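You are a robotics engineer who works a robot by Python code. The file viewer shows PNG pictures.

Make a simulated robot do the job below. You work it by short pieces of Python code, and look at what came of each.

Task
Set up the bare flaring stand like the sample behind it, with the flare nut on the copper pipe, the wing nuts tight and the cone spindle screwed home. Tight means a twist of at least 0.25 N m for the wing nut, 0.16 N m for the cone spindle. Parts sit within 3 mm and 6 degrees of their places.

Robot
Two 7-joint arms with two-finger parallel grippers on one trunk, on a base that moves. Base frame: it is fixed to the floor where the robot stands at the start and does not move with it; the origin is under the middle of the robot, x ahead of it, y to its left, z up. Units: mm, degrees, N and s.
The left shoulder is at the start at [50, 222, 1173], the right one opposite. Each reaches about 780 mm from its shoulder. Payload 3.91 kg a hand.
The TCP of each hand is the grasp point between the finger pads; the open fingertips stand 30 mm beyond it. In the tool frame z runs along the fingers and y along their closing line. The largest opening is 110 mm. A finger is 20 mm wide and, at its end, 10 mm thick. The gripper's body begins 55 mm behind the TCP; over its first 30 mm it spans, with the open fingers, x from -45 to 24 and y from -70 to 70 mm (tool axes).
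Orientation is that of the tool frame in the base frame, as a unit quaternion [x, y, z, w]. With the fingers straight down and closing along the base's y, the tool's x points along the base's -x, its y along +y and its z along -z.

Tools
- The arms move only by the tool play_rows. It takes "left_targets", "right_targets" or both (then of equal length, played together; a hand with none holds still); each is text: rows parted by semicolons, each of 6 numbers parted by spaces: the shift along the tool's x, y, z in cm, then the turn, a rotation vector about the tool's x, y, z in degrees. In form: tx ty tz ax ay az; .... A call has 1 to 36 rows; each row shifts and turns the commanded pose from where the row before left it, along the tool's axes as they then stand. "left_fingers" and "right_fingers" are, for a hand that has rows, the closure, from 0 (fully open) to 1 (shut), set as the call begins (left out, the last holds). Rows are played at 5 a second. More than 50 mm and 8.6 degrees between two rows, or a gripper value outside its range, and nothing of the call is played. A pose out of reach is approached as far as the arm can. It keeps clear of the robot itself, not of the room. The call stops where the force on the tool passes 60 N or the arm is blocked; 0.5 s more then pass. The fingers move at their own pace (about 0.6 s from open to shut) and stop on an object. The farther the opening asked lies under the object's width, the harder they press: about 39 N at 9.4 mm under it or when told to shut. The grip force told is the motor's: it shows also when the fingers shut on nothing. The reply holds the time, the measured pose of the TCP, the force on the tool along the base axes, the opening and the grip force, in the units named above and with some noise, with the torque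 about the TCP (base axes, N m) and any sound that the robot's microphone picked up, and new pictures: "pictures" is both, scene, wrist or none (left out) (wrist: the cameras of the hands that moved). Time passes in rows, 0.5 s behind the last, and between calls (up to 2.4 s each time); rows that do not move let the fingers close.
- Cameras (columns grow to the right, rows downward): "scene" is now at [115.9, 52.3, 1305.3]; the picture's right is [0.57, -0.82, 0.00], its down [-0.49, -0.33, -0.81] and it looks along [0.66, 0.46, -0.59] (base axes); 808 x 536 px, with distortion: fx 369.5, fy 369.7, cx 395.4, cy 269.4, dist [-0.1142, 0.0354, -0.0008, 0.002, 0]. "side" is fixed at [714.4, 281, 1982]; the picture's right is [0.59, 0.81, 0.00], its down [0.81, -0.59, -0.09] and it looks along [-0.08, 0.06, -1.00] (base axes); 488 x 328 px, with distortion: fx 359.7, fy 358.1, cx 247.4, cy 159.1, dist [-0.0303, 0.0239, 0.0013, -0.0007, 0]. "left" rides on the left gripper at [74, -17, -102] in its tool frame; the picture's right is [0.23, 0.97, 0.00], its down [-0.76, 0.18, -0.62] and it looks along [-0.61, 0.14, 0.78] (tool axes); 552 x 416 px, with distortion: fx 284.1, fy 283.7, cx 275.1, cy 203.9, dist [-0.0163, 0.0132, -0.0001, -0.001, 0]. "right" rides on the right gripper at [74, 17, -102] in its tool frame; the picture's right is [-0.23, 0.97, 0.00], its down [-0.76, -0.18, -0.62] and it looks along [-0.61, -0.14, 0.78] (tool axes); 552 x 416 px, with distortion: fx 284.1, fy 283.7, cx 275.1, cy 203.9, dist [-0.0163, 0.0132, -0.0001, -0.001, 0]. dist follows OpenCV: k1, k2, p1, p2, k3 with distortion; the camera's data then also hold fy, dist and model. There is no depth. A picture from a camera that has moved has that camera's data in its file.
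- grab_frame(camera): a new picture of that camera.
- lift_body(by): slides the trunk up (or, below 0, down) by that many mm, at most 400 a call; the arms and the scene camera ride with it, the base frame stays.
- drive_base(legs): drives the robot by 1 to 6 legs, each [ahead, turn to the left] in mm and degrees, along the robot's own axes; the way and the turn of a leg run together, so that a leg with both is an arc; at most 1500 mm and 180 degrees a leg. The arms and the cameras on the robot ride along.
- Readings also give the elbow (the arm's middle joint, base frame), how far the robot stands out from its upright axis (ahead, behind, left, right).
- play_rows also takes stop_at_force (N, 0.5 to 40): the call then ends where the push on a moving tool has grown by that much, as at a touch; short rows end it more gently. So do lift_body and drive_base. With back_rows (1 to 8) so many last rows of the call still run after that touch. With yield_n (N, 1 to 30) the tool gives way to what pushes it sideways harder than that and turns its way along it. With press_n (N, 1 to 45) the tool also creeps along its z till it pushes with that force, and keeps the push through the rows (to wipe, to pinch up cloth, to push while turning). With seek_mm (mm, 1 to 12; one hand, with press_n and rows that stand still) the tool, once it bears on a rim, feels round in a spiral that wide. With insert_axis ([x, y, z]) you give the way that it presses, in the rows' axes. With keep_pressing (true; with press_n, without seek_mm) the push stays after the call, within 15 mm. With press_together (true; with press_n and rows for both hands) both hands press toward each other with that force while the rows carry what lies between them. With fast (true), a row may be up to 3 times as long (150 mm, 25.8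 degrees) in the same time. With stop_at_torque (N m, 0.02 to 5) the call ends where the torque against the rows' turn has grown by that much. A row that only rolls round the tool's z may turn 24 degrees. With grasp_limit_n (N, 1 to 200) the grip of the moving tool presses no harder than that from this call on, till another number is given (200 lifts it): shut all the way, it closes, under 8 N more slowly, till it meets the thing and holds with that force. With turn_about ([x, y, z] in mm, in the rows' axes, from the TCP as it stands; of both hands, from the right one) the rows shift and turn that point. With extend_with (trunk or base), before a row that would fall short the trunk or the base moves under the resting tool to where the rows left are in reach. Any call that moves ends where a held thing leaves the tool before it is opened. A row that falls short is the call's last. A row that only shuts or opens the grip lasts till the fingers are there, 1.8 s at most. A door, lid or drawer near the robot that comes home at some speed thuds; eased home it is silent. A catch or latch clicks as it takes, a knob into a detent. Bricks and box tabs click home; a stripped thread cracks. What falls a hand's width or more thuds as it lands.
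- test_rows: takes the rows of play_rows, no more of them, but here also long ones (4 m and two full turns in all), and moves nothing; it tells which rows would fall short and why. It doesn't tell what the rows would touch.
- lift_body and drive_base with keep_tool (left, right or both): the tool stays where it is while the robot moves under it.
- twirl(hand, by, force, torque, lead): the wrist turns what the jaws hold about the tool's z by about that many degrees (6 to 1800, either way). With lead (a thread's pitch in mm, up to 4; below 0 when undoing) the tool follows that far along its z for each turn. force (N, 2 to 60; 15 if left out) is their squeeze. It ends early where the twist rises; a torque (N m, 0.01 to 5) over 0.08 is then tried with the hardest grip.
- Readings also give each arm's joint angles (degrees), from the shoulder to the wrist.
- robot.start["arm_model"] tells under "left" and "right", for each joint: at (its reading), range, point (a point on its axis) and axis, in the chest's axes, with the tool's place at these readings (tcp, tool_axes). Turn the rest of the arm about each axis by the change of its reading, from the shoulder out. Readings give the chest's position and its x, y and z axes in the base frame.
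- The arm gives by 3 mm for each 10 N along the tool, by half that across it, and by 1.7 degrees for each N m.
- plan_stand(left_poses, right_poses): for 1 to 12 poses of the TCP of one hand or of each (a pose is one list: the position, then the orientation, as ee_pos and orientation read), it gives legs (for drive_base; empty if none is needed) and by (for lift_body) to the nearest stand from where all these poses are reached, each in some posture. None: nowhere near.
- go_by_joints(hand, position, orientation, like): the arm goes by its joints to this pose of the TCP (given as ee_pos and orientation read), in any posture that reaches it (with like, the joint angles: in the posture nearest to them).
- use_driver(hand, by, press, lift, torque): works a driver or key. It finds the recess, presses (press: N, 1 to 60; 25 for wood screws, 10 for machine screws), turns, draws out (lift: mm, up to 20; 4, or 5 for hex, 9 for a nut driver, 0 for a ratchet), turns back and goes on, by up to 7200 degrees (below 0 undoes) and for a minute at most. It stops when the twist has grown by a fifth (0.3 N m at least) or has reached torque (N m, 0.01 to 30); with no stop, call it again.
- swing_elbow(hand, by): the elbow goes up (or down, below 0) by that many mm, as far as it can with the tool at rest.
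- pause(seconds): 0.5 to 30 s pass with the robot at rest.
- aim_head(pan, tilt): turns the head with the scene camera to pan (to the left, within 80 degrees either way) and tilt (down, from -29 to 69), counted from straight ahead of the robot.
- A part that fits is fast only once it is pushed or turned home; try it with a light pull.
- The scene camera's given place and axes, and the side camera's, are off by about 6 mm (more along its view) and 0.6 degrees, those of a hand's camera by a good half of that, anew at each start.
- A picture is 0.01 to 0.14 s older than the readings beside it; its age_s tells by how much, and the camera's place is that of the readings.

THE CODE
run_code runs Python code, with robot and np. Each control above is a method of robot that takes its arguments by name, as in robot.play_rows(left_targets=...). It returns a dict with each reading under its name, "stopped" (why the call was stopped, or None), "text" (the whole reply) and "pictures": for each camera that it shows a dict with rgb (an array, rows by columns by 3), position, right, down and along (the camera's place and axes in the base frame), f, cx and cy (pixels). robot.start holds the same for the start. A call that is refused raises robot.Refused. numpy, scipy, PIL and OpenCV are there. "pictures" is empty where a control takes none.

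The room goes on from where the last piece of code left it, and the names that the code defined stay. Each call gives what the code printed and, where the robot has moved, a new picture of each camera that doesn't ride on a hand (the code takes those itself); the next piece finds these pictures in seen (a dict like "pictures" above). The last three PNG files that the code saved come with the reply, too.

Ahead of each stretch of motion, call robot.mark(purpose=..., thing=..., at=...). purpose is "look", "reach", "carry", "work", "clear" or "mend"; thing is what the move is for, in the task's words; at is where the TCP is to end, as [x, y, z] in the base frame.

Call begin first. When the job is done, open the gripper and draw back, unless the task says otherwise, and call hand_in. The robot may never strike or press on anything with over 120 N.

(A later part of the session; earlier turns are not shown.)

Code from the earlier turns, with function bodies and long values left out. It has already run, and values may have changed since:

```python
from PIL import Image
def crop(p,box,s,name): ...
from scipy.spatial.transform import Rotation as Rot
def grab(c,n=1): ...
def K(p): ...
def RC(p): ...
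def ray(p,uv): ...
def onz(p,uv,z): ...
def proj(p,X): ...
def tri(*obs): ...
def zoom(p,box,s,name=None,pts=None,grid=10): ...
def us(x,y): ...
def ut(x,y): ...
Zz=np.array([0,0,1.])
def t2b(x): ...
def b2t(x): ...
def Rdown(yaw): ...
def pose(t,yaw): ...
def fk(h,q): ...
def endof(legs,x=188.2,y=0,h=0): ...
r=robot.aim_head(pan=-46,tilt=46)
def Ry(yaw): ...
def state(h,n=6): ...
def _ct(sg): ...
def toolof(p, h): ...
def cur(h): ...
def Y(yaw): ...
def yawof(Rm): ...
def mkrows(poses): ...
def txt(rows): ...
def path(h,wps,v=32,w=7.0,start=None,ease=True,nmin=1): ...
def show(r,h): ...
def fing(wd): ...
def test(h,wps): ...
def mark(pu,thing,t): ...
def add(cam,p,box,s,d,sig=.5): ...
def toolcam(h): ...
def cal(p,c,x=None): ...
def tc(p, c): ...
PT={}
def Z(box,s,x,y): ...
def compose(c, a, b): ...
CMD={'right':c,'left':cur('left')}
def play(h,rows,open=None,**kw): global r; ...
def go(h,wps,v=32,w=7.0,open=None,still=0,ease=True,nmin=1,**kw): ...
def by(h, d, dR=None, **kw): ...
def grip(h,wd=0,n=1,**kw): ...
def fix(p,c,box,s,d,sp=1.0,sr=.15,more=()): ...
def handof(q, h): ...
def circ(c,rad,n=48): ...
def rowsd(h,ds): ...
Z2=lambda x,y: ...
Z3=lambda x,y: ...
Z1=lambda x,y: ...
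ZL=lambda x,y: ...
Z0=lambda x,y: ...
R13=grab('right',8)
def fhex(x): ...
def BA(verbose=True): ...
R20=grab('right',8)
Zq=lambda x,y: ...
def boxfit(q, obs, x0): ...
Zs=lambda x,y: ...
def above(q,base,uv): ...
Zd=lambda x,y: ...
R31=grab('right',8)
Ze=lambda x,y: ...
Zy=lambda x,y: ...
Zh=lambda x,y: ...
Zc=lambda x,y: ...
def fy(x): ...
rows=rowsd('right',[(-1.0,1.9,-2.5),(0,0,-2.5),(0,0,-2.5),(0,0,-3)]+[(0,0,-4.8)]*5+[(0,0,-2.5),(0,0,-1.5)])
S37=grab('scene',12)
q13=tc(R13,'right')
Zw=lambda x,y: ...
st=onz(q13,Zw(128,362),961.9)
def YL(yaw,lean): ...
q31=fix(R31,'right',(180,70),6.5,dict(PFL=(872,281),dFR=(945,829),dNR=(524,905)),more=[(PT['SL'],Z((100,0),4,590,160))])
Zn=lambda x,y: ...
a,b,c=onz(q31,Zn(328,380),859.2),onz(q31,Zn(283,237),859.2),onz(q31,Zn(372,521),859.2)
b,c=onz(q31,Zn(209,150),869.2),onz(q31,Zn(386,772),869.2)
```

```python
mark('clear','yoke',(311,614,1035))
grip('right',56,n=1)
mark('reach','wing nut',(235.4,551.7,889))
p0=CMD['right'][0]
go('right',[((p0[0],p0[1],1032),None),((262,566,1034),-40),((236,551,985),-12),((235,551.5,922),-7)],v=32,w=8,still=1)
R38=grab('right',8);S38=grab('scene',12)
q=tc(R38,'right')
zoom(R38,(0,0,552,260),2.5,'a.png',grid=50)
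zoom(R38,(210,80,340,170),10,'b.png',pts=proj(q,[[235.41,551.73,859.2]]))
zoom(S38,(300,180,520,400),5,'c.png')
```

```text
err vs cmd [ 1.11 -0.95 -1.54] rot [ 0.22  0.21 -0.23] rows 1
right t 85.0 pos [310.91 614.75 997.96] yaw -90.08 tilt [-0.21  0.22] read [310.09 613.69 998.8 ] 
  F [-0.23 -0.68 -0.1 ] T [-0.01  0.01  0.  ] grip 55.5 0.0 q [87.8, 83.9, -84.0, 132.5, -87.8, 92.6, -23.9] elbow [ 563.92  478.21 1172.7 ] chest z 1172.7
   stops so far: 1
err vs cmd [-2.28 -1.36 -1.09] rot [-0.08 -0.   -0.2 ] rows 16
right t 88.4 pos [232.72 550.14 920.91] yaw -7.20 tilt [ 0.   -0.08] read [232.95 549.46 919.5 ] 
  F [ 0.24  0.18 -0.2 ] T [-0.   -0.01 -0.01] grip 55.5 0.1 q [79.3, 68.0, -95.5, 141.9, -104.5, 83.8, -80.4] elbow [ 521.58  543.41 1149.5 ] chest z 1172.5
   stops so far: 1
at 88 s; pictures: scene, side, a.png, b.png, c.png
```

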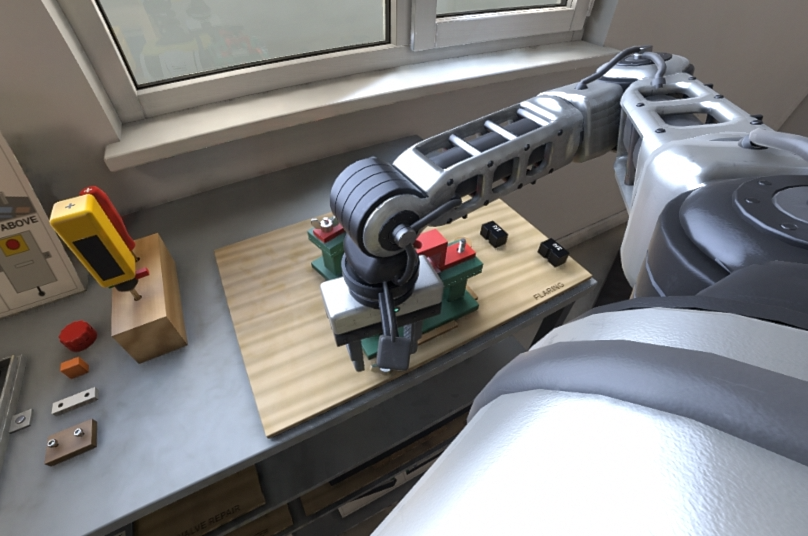

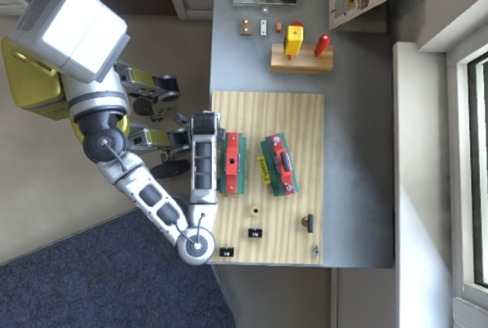

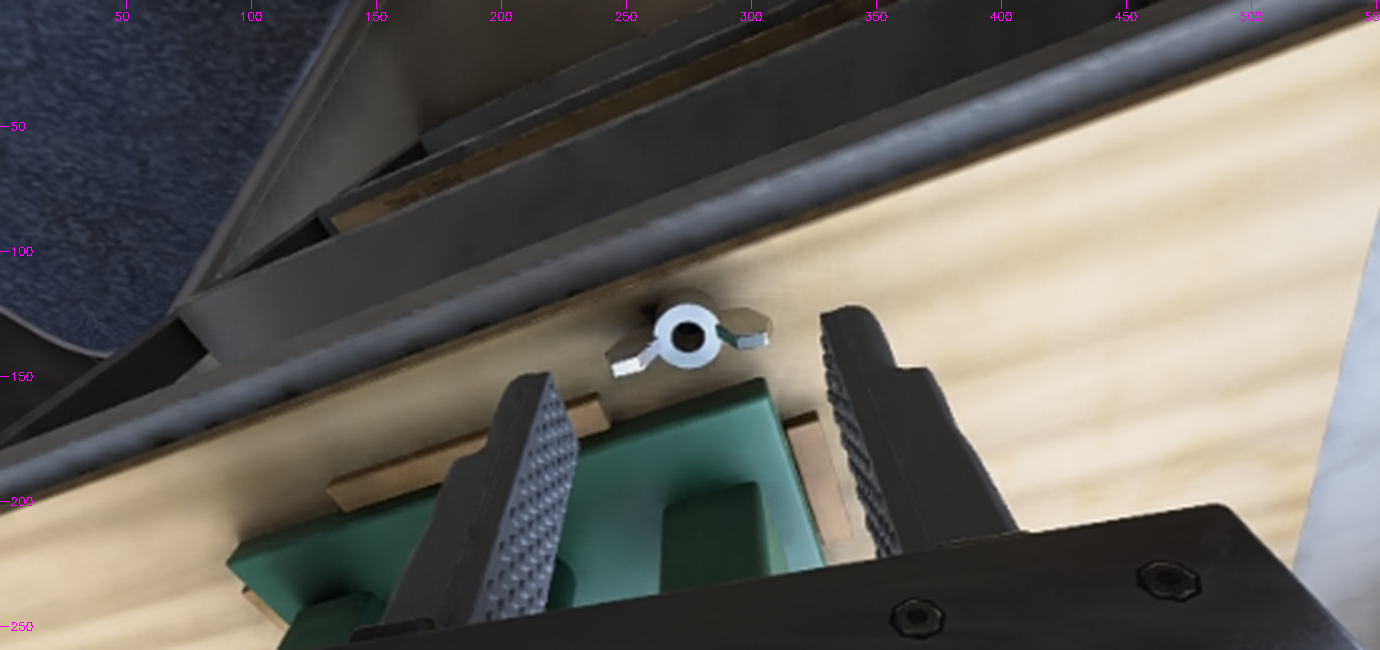

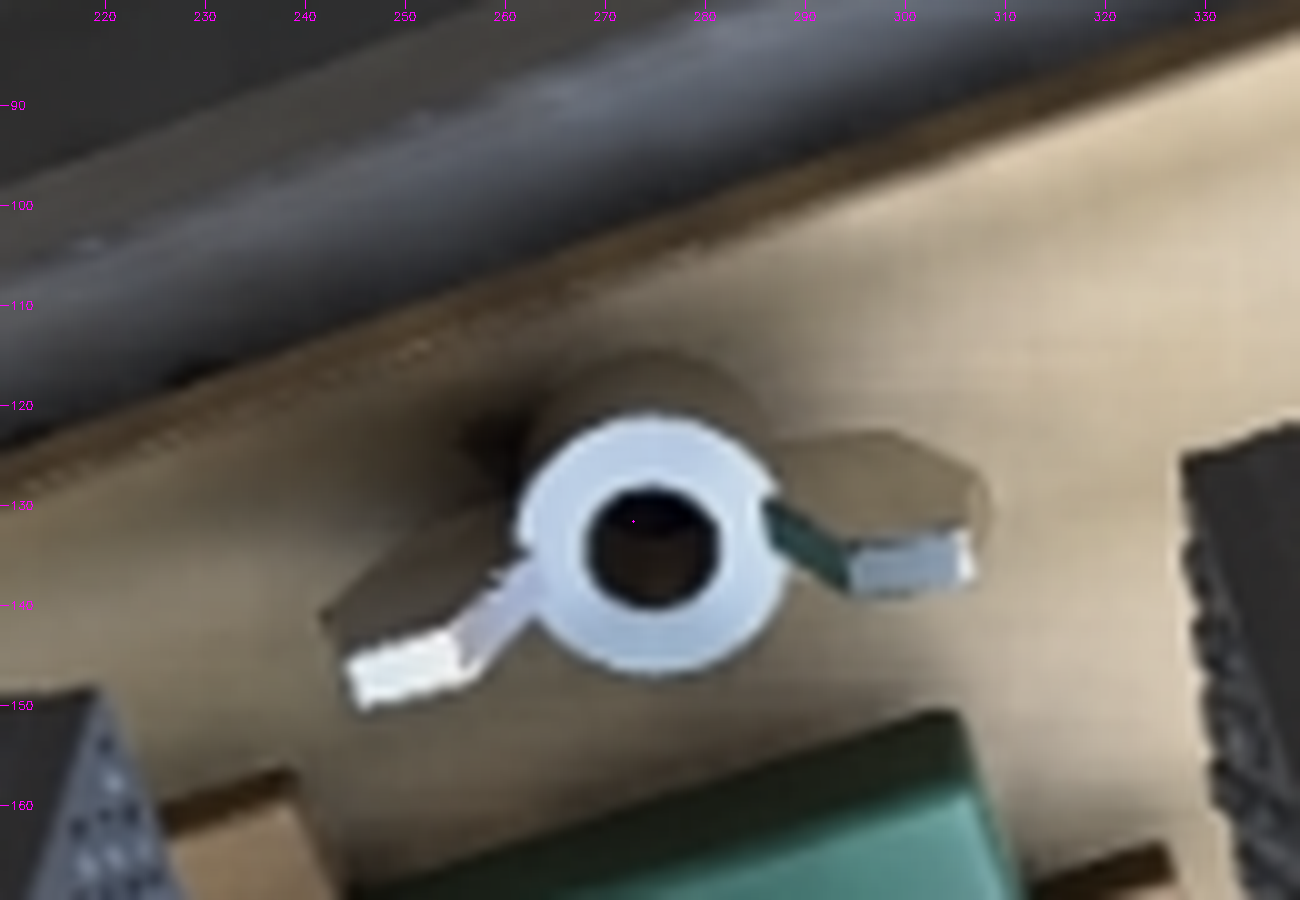

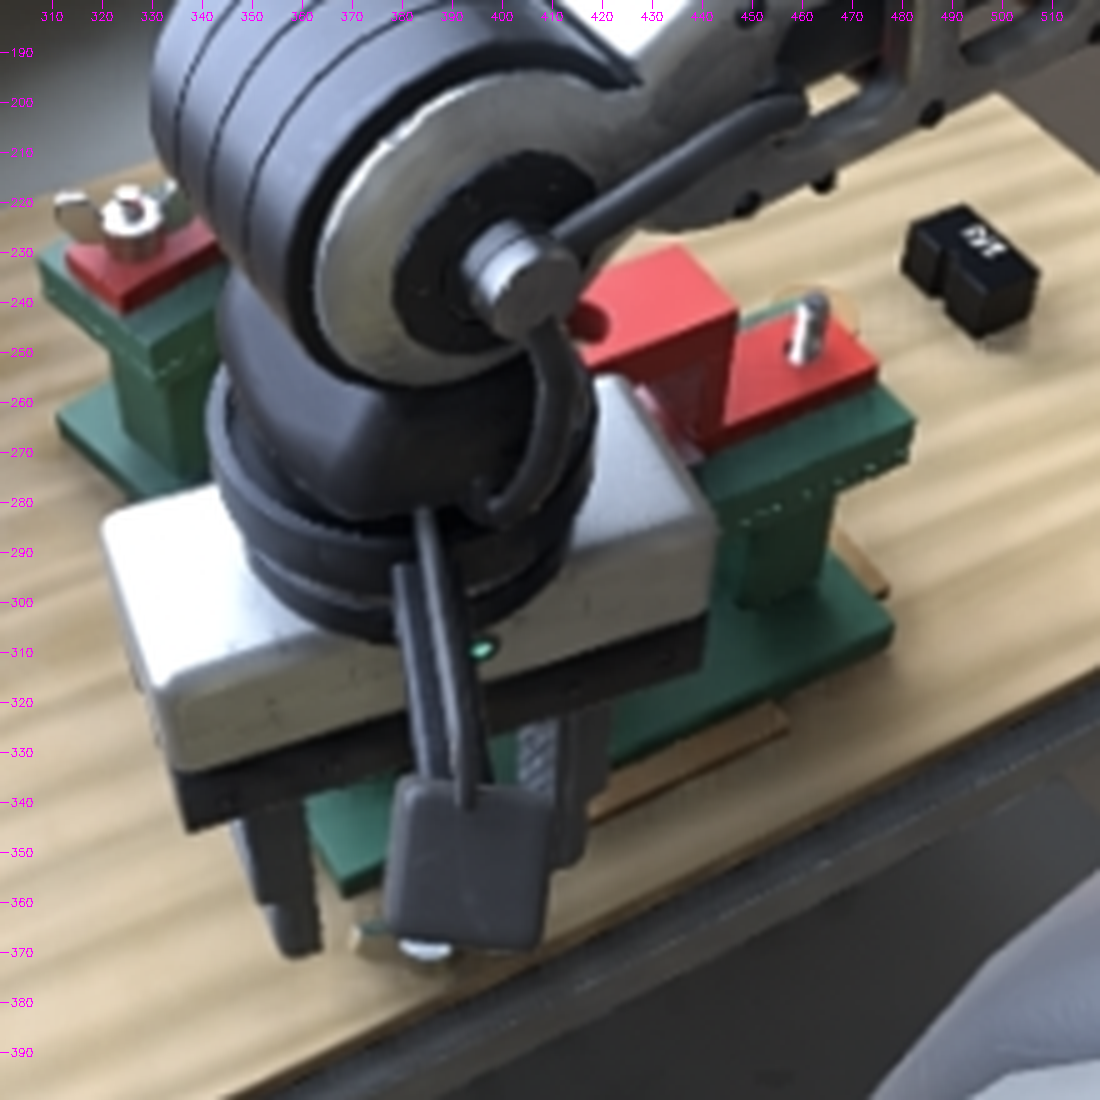

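```python
PT['wn1']=np.array([235.41,551.73,859.2])
Zm=lambda x,y:Z((210,80),10,x,y)
q=fix(R38,'right',(210,80),10,dict(wn1=(653,547),BNL=(972,785)),more=[(PT['BNR'],Zw(226,563))])
hp,hR=handof(q,'right');print(hp,yawof(hR),np.degrees(hR[:2,2]))
A=np.array([onz(q,Zm(*a),868.5) for a in [(343,659),(362,712),(966,527),(975,583)]]);ax=A[2]+A[3]-A[0]-A[1];yw=np.degrees(np.arctan2(ax[1],ax[0]))-180;print(A,A.mean(0),yw)
e=ax/np.linalg.norm(ax);nn=np.cross(Zz,e);st=PT['wn1'];print(nn)
out=[]
for a in [(318,613),(343,659),(450,628),(525,552),(400,545),(990,488),(966,527),(850,541),(768,495),(885,428)]:
    o_,d_=ray(q,Zm(*a));t=((st+nn*1.8-o_)@nn)/(d_@nn);P_=o_+t*d_;out.append([(P_-st)@e,P_[2]-847.2])
print(np.array(out).round(1).tolist())
print('hub',np.linalg.norm(onz(q,Zm(517,545),859.2)-onz(q,Zm(790,548),859.2)),'hole',np.linalg.norm(onz(q,Zm(586,547),859.2)-onz(q,Zm(721,547),859.2)),above(q,onz(q,Zm(651,413),859.2),Zm(650,347)))
```

```text
fix right [-0.97 -1.52  0.1   0.06 -0.08 -0.31] rms 0.43
[233.41 548.57 919.8 ] -7.009467544153324 [ 0.22 -0.22]
[[254.16 547.99 868.5 ]
 [254.51 551.66 868.5 ]
 [216.45 552.52 868.5 ]
 [216.93 556.11 868.5 ]] [235.51 552.07 868.5 ] -6.7931626029943
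[-0.12 -0.99  0.  ]
[[-21.2, 14.8], [-18.9, 22.0], [-12.3, 20.8], [-8.0, 12.4], [-16.5, 7.3], [20.7, 17.5], [18.9, 22.0], [12.1, 20.6], [7.4, 11.7], [15.1, 5.5]]
hub 16.982739970541687 hole 8.398651355958425 (array([232.87, 543.3 , 848.63]), np.float64(0.12726538545735772))
at 88 s; pictures: none, as the robot has not moved
```

```python
d=np.array([235.45,551.6,888.2])-hp
play('right',rowsd('right',[(d[0]*.7,d[1]*.7,-7),(d[0]*.3,d[1]*.3,-10),(0,0,d[2]+26),(0,0,-5),(0,0,-4),(0,0,0)]),open=52,stop_at_force=5)
R39=grab('right',6)
q=tc(R39,'right');hp,hR=handof(q,'right')
zoom(R39,(200,100,350,200),8,'b.png',pts=proj(q,[hp+hR@np.array([0,0,29.])]))
```

```text
err vs cmd [ 1.25 -2.41 -2.05] rot [-0.24 -0.1  -0.28] rows 6
right t 90.1 pos [238.29 552.12 888.35] yaw -7.28 tilt [ 0.1  -0.24] read [237.92 552.01 888.9 ] 
  F [ 0.07 -0.58 -0.3 ] T [ 0.03 -0.02  0.01] grip 51.6 0.1 q [74.7, 68.0, -98.3, 139.5, -110.9, 80.1, -81.6] elbow [ 519.96  540.91 1135.3 ] chest z 1172.5
   stops so far: 1
at 90 s; pictures: scene, side, b.png
```

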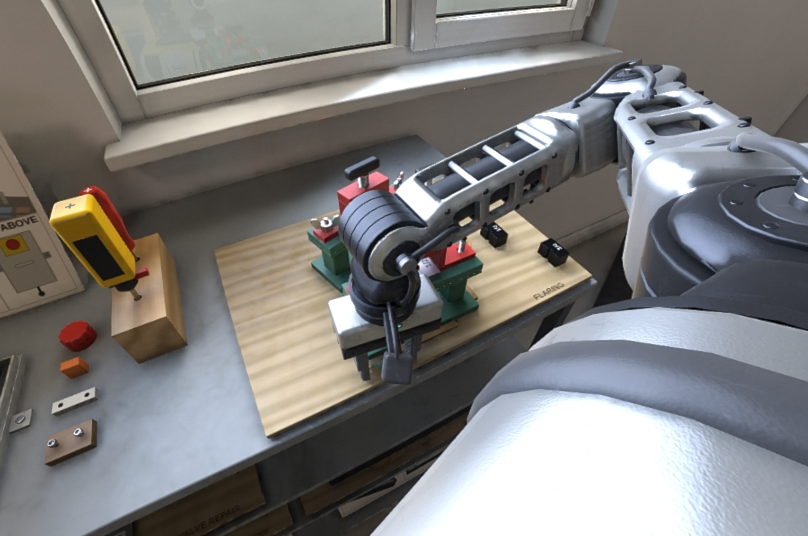

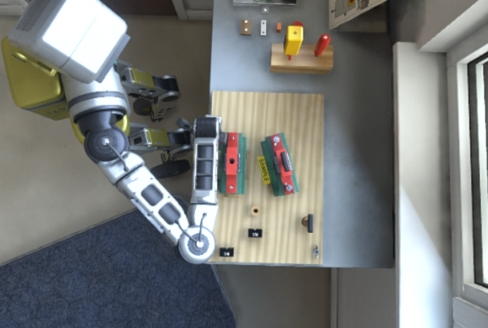

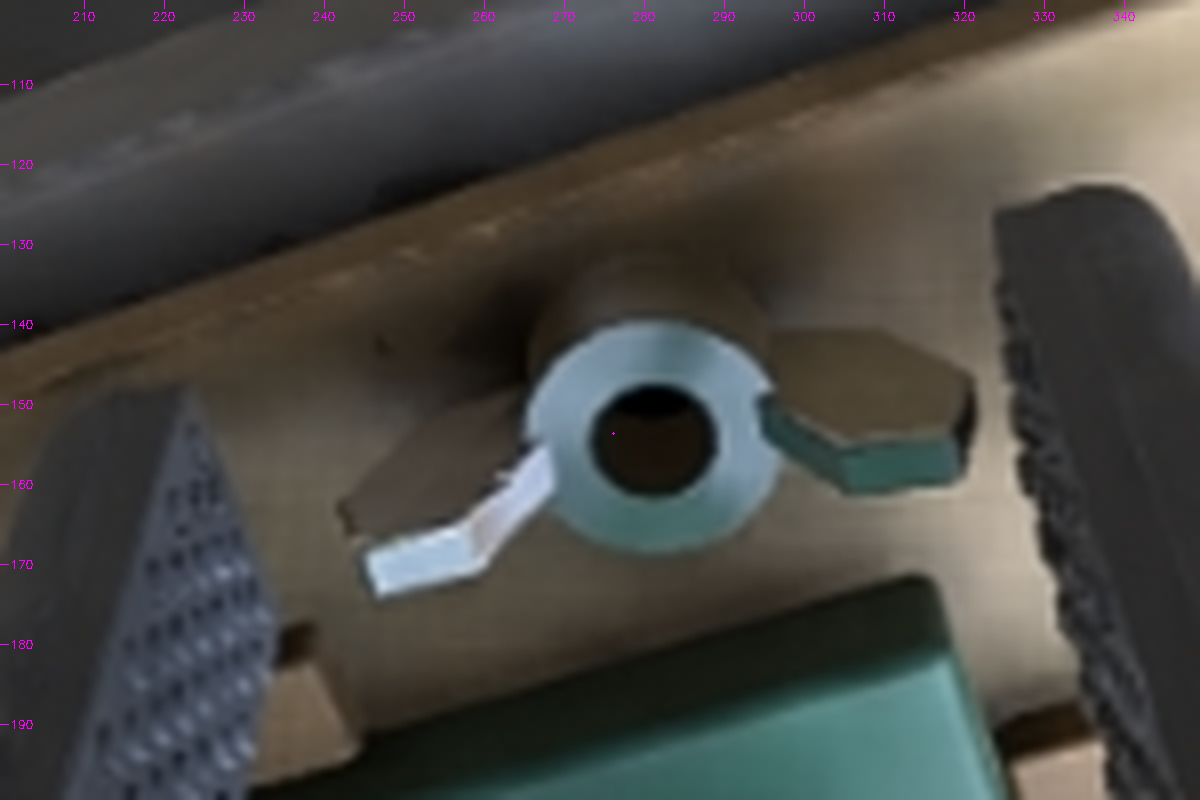

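```python
print(onz(q,Z((200,100),8,654,440),859.2)-hp)
play('right',rowsd('right',[(-2.2,0.9,0),(0,0,0),(0,0,0),(0,0,0)]),open=0,grasp_limit_n=30)
R40=grab('right',6)
if 38<r['right_grip_width']<44:
    mark('carry','wing nut',(239.2,613.7,1001))
    p0=CMD['right'][0]
    go('right',[((p0[0],p0[1]-1,985),None),((237,580,1020),-28),((239.2,614.2,1011),-45)],v=30,w=8,still=2)
R41=grab('right',8);S41=grab('scene',16)
q=tc(R41,'right')
zoom(R41,(100,0,460,250),4,'a.png',pts=proj(q,[PT[k] for k in ['SL','SR','TFR','TNR','TFL','TNL','BNL','BFL','BNR']]))
Image.fromarray(np.vstack([zoom(R40,(210,115,340,185),9),zoom(R41,(210,105,340,185),9)])).save('b.png')
zoom(S41,(320,230,420,320),12,'c.png')
```

```text
[ -2.27   1.32 -29.15]
err vs cmd [-1.15 -1.1  -2.24] rot [ 0.06  0.24 -0.22] rows 4
right t 91.0 pos [233.69 554.33 888.17] yaw -7.22 tilt [-0.24  0.06] read [234.94 554.26 888.7 ] 
  F [ 1.84 -0.1   0.  ] T [-0.01 -0.01  0.01] grip 40.7 27.0 q [74.7, 67.4, -98.1, 139.0, -110.9, 79.9, -81.5] elbow [ 516.24  542.97 1136.8 ] chest z 1172.5
   stops so far: 1
err vs cmd [ 3.15 -0.88 -2.47] rot [-0.24  0.18  0.09] rows 12
right t 93.6 pos [ 242.35  613.32 1008.53] yaw -44.91 tilt [-0.18 -0.24] read [ 241.94  613.96 1008.6 ] 
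  F [ 0.66 -0.37 -0.2 ] T [-0.03  0.02 -0.02] grip 40.7 27.0 q [92.3, 68.6, -86.3, 130.5, -85.3, 93.8, -55.5] elbow [ 521.18  541.46 1174.2 ] chest z 1170.9
   stops so far: 1
at 94 s; pictures: scene, side, a.png, b.png, c.png
```

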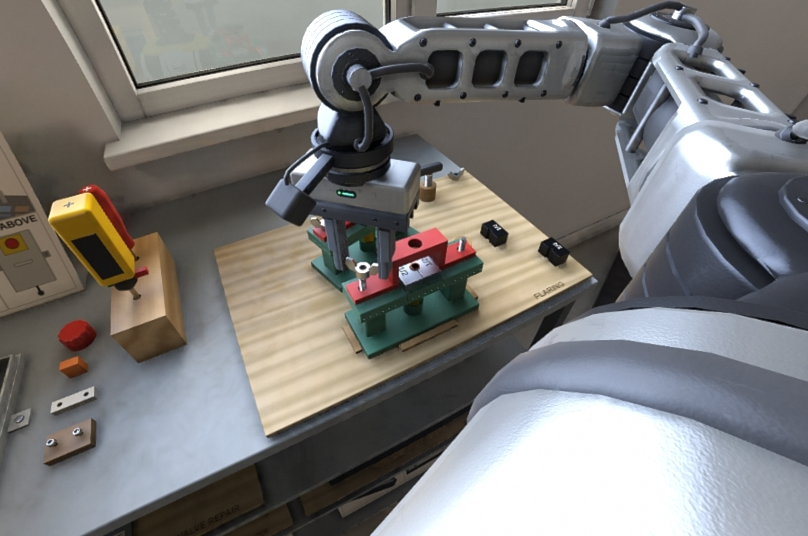

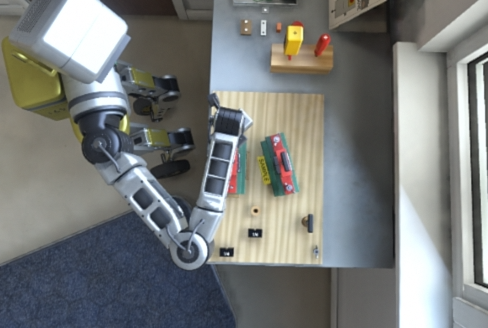

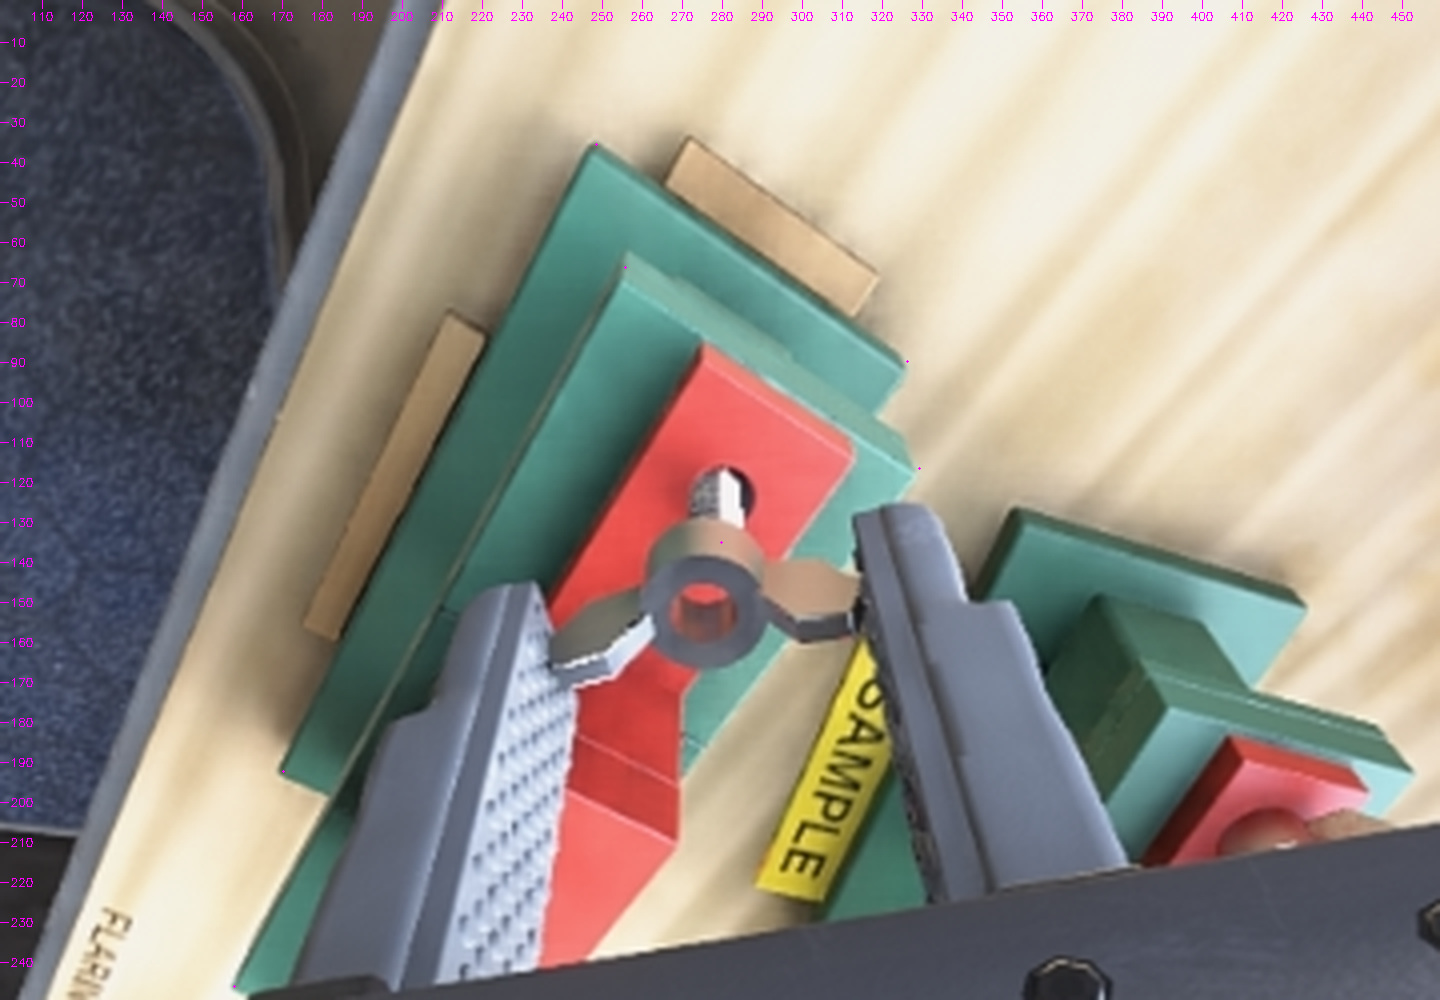

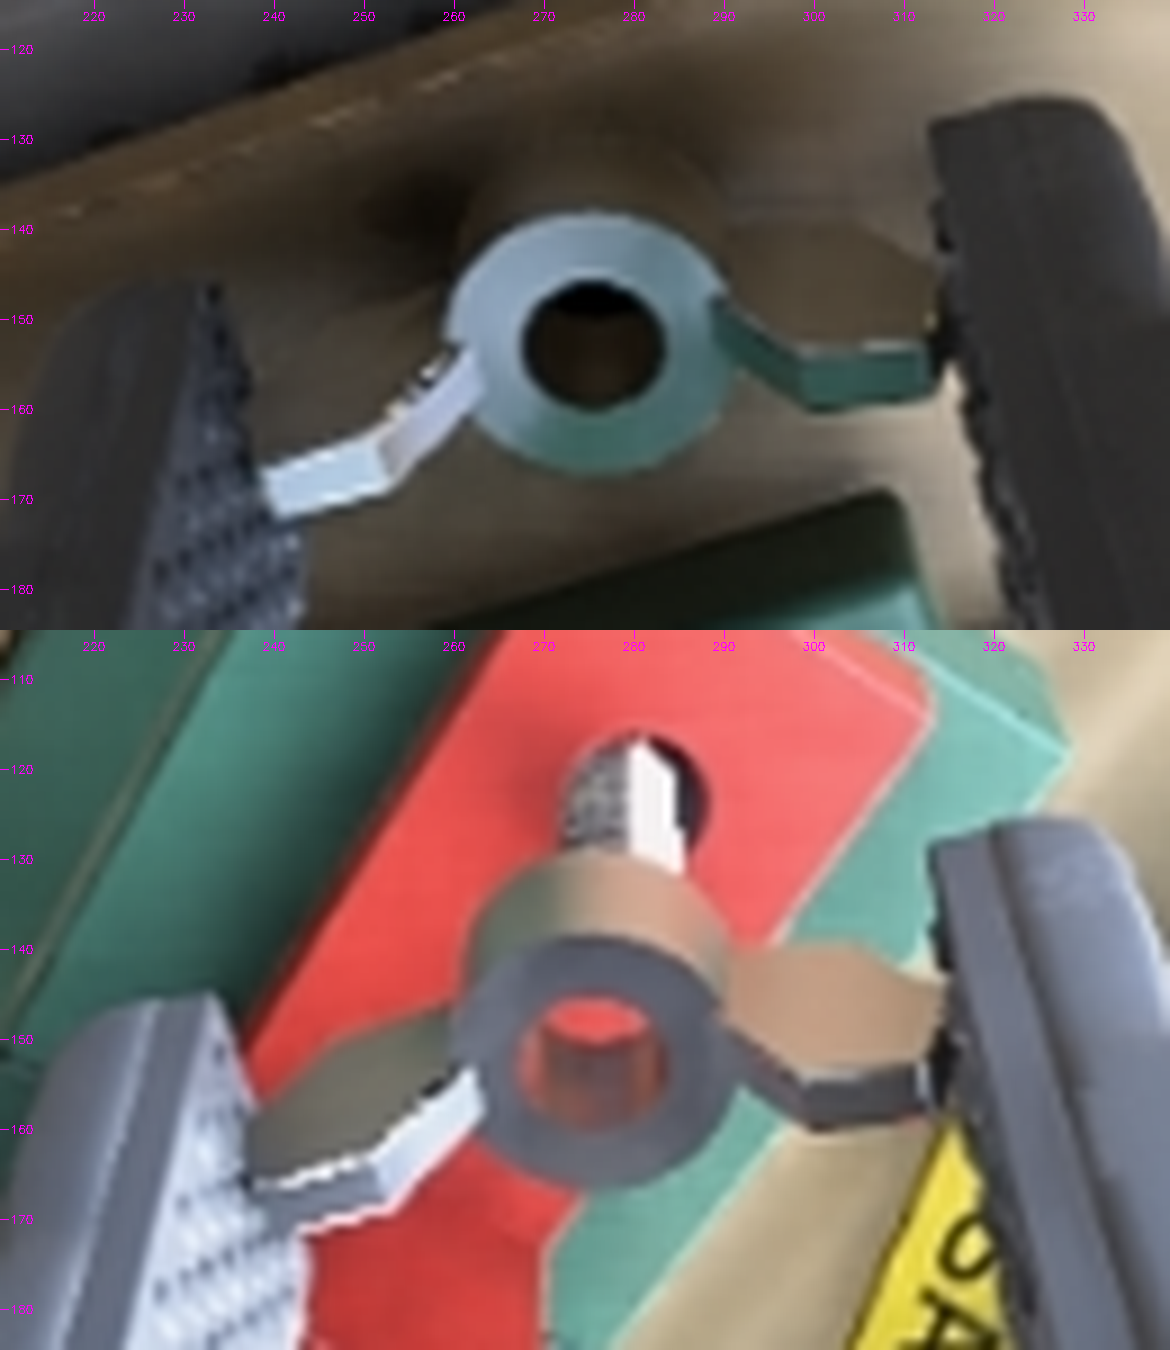

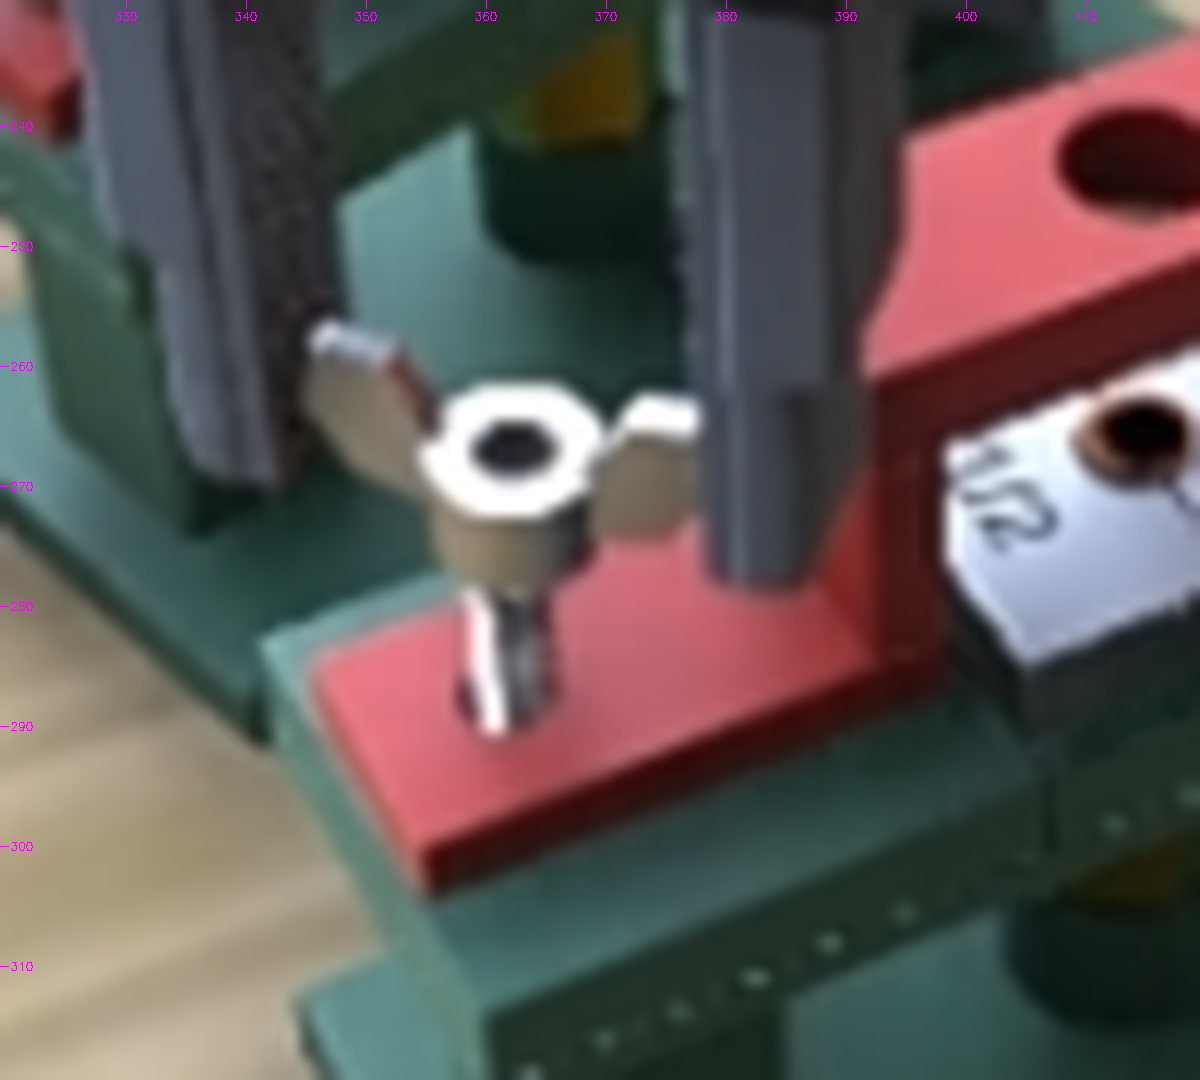

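```python
q=fix(R41,'right',(100,0),4,dict(TNL=(621,274),TFL=(914,474),BNL=(590,151),BFL=(903,368),BNR=(278,773),TNR=(232,990)))
hp,hR=handof(q,'right');print(hp,yawof(hR),np.degrees(hR[:2,2]))
qs=fix(S41,'scene',(320,230),12,dict(TNL=(488,1022),TFL=(259,640),BFL=(293,997)),more=[((311.5,613.6,946.9),Z((320,230),12,1140,432))])
uvn=Z((210,105),9,593,1063-630)
print(tri((q,uvn),(qs,Z((320,230),12,513,449))),onz(q,uvn,hp[2]-29))
k=cal(toolcam('right'),'right');NT=onz(k,uvn,29);print('nut in tool',NT)
print('stud',[onz(q,Z((210,105),9,621,815-630),z) for z in (943,945,947)],'yoke hole',onz(qs,Z((320,230),12,1140,165),984.3))
pts=np.vstack([circ(PT['SL']-[0,0,dz],3.8,16) for dz in (0,10,19)]+[circ(hp+hR@(NT+[0,0,dz]),8.5) for dz in (0,12)])
Image.fromarray(np.hstack([zoom(R41,(245,105,305,175),12,pts=proj(q,pts)),zoom(S41,(340,255,385,297),20,pts=proj(qs,pts))])).save('a.png')
```

```text
fix right [ 0.36 -0.59 -0.58  0.03  0.15  0.01] rms 0.26
[ 241.23  613.43 1008.57] -44.81889488184879 [-0.27 -0.16]
fix scene [-0.36 -0.49  0.07 -0.03  0.06 -0.03] rms 0.44
(array([240.53, 612.51, 980.02]), [0.030726040293254587, 0.030726040293189153]) [240.77 612.65 979.57]
nut in tool [ 0.73 -0.26 29.  ]
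stud [array([239.95, 614.49, 943.  ]), array([239.25, 614.02, 945.  ]), array([238.54, 613.54, 947.  ])] yoke hole [310.33 614.46 984.3 ]
at 94 s; pictures: a.png
```

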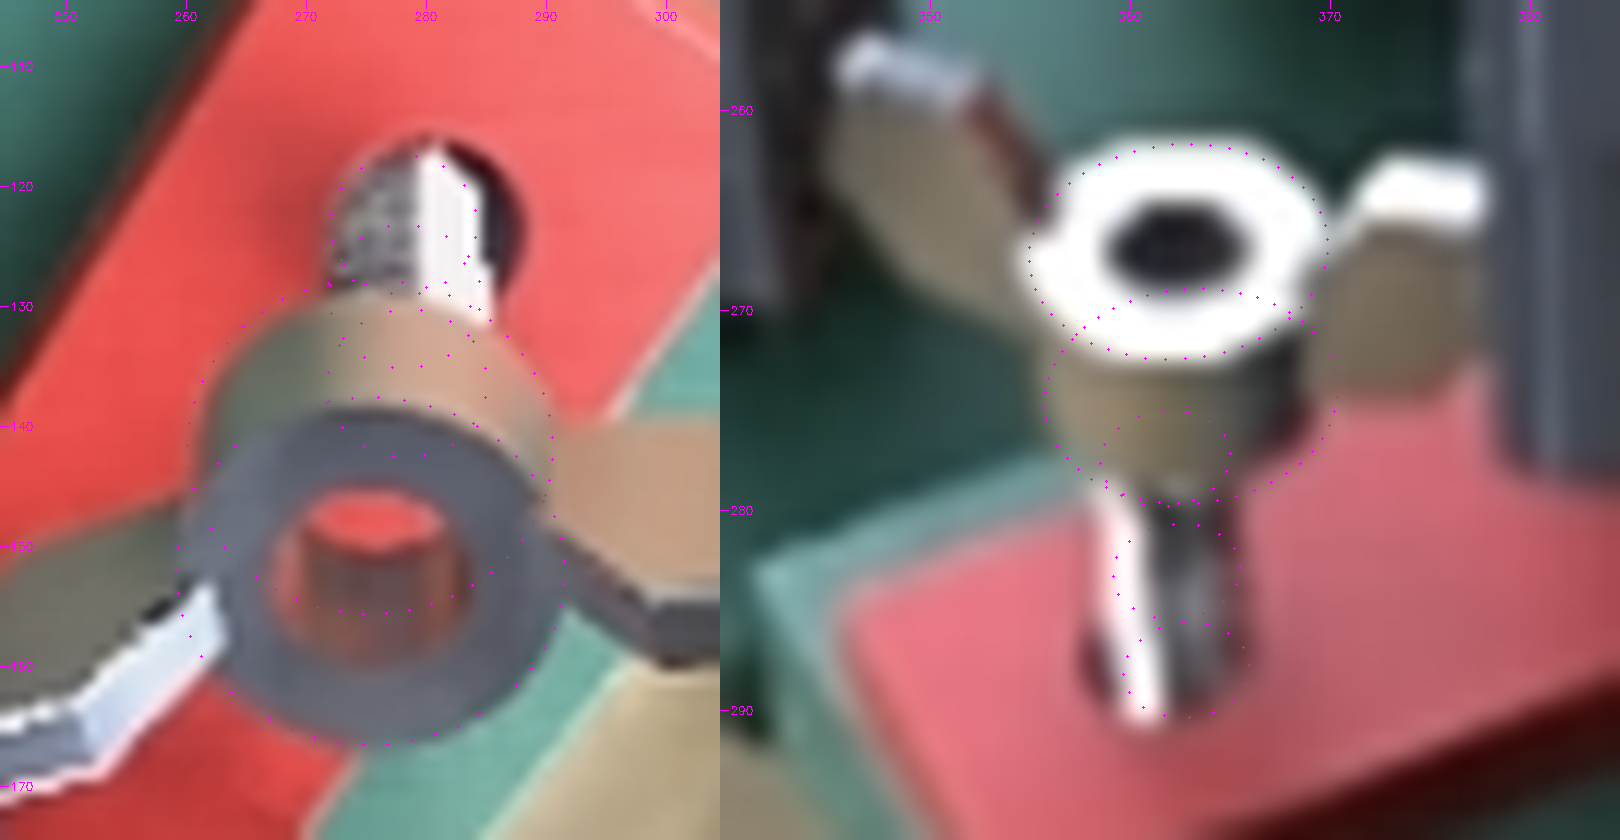

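```python
play('right',rowsd('right',[(-1.0,0.95,-2),(0,0,-2)]+[(0,0,-1.3)]*8),stop_at_force=3)
R42=grab('right',8);S42=grab('scene',16)
q=tc(R42,'right')
zoom(R42,(100,0,460,250),4,'a.png',pts=proj(q,[PT[k] for k in ['SL','SR','TFR','TNR','TFL','TNL','BNL','BFL','BNR']]))
Image.fromarray(np.hstack([zoom(R42,(245,105,305,175),12),zoom(S42,(340,255,385,297),20)])).save('b.png')
```

```text
err vs cmd [ 2.96 -0.47  0.48] rot [-0.21  0.15  0.15] rows 10
right t 95.8 pos [241.16 614.68 997.08] yaw -44.85 tilt [-0.15 -0.21] read [238.5  613.84 996.8 ] 
  F [ 0.18  0.26 -1.2 ] T [ 0.03 -0.02 -0.01] grip 40.7 26.9 q [90.6, 68.3, -87.2, 130.5, -87.5, 92.3, -55.4] elbow [ 515.9   544.73 1171.2 ] chest z 1170.9
   stops so far: 1
at 96 s; pictures: scene, side, a.png, b.png
```

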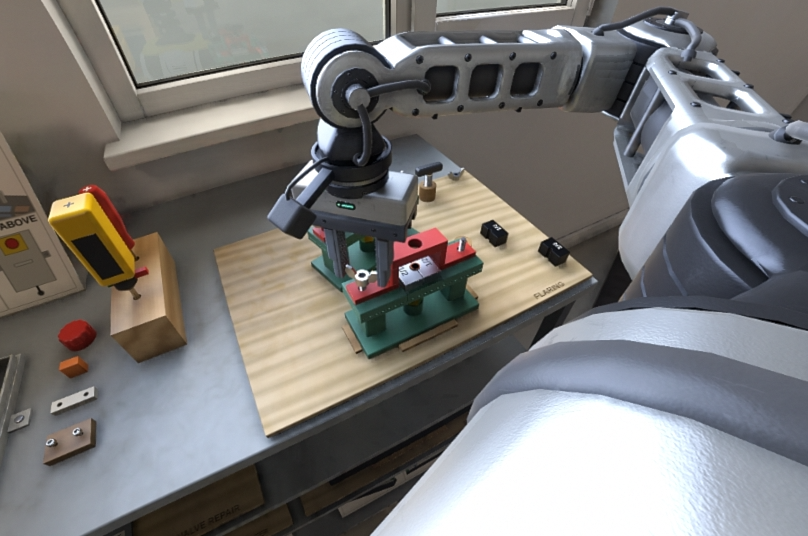

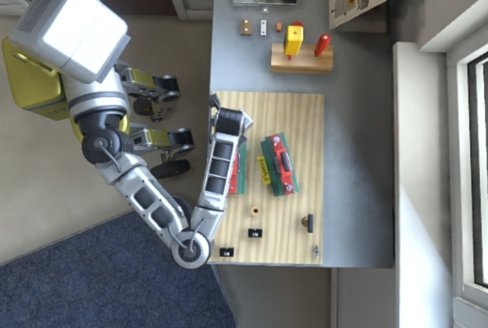

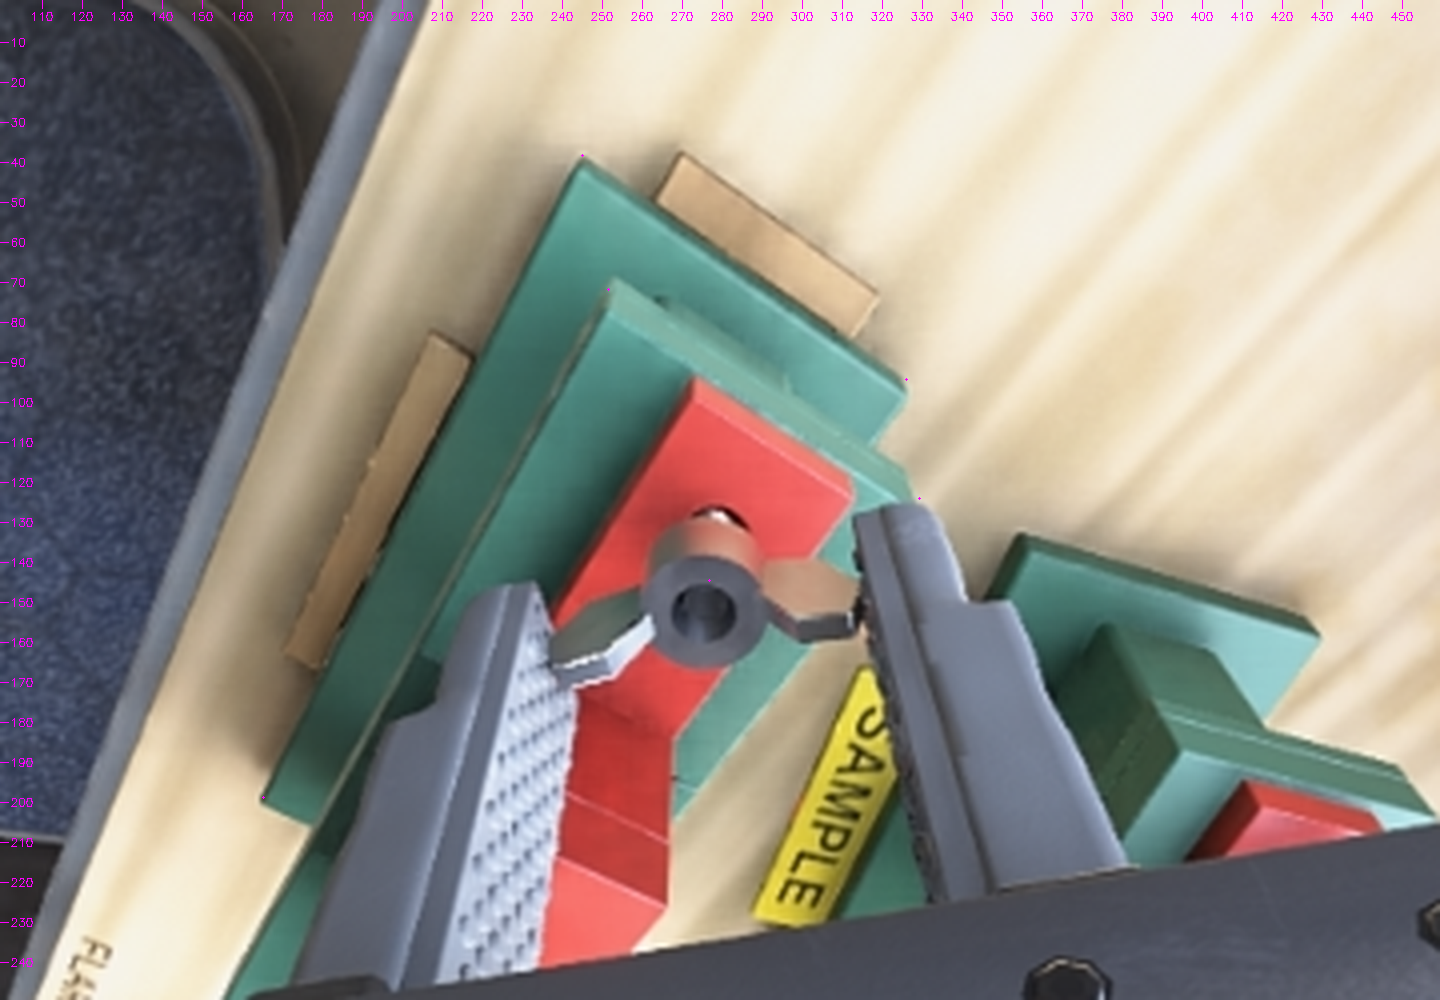

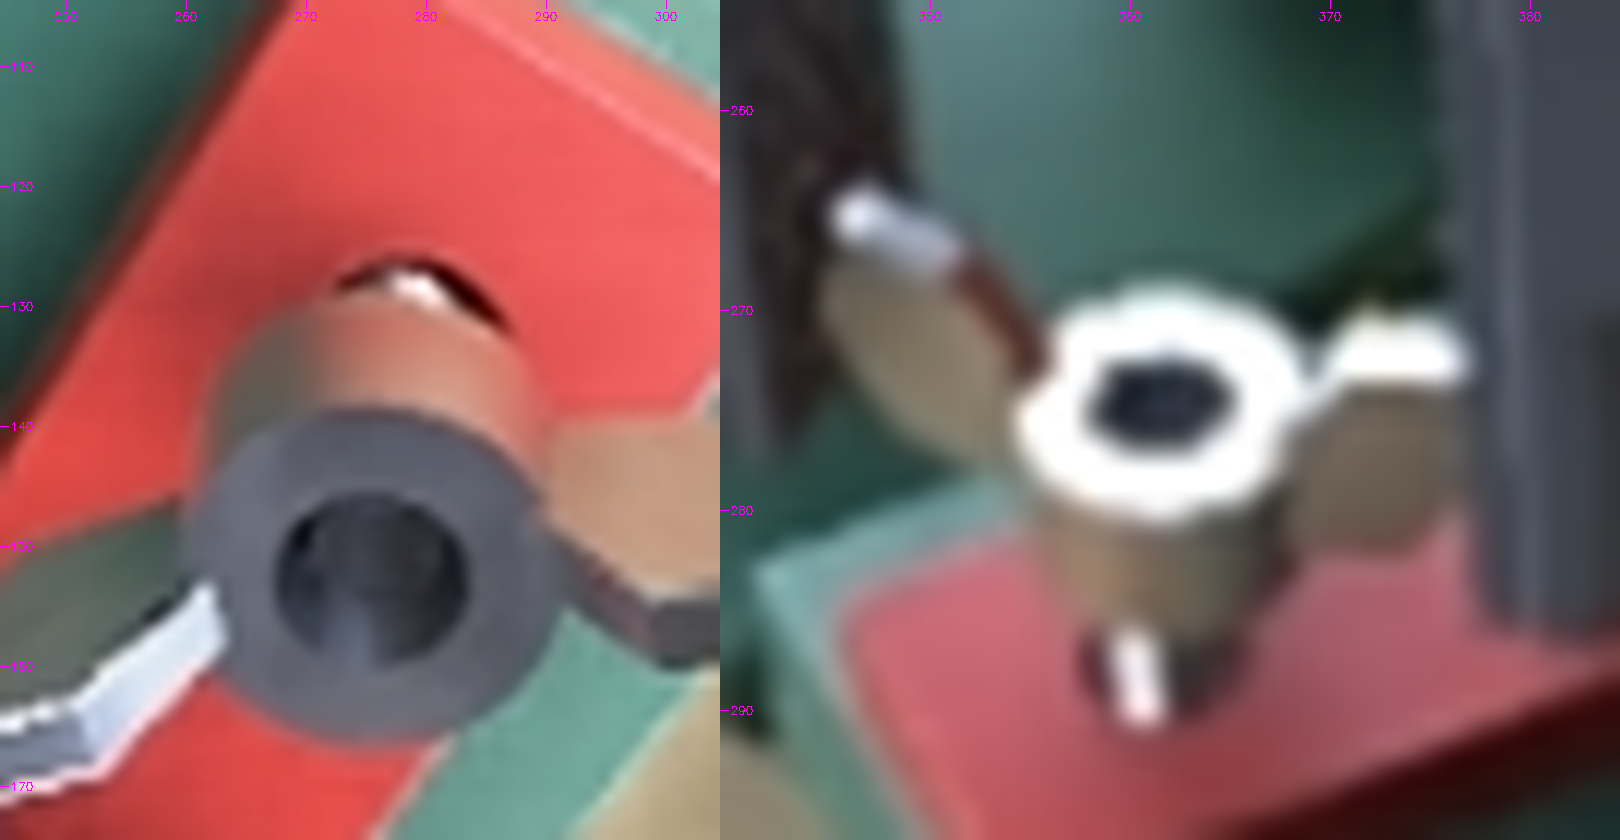

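```python
C0=CMD['right']
play('right',rowsd('right',[(0,0,-1.5)]*8),stop_at_force=3)
R43=grab('right',8);S43=grab('scene',16)
Image.fromarray(np.hstack([zoom(R43,(245,105,305,175),12),zoom(S43,(340,255,385,297),20)])).save('b.png')
```

```text
err vs cmd [2.8  0.74 4.41] rot [-0.26  0.1   0.07] rows 8
right t 97.6 pos [241.   615.89 989.01] yaw -44.93 tilt [-0.1  -0.26] read [239.74 616.17 987.8 ] 
  F [0.77 0.47 0.9 ] T [-0.   -0.03  0.01] grip 40.7 27.4 q [89.5, 68.4, -87.7, 130.5, -88.7, 91.4, -55.5] elbow [ 520.35  543.86 1168.8 ] chest z 1170.9
   stops so far: 1 | stopped in row 7 (right hand): the force on the tool changed by as much as was asked; the commanded pose now lies on the row's line, as far along as the tool got
at 98 s; pictures: scene, side, b.png
```

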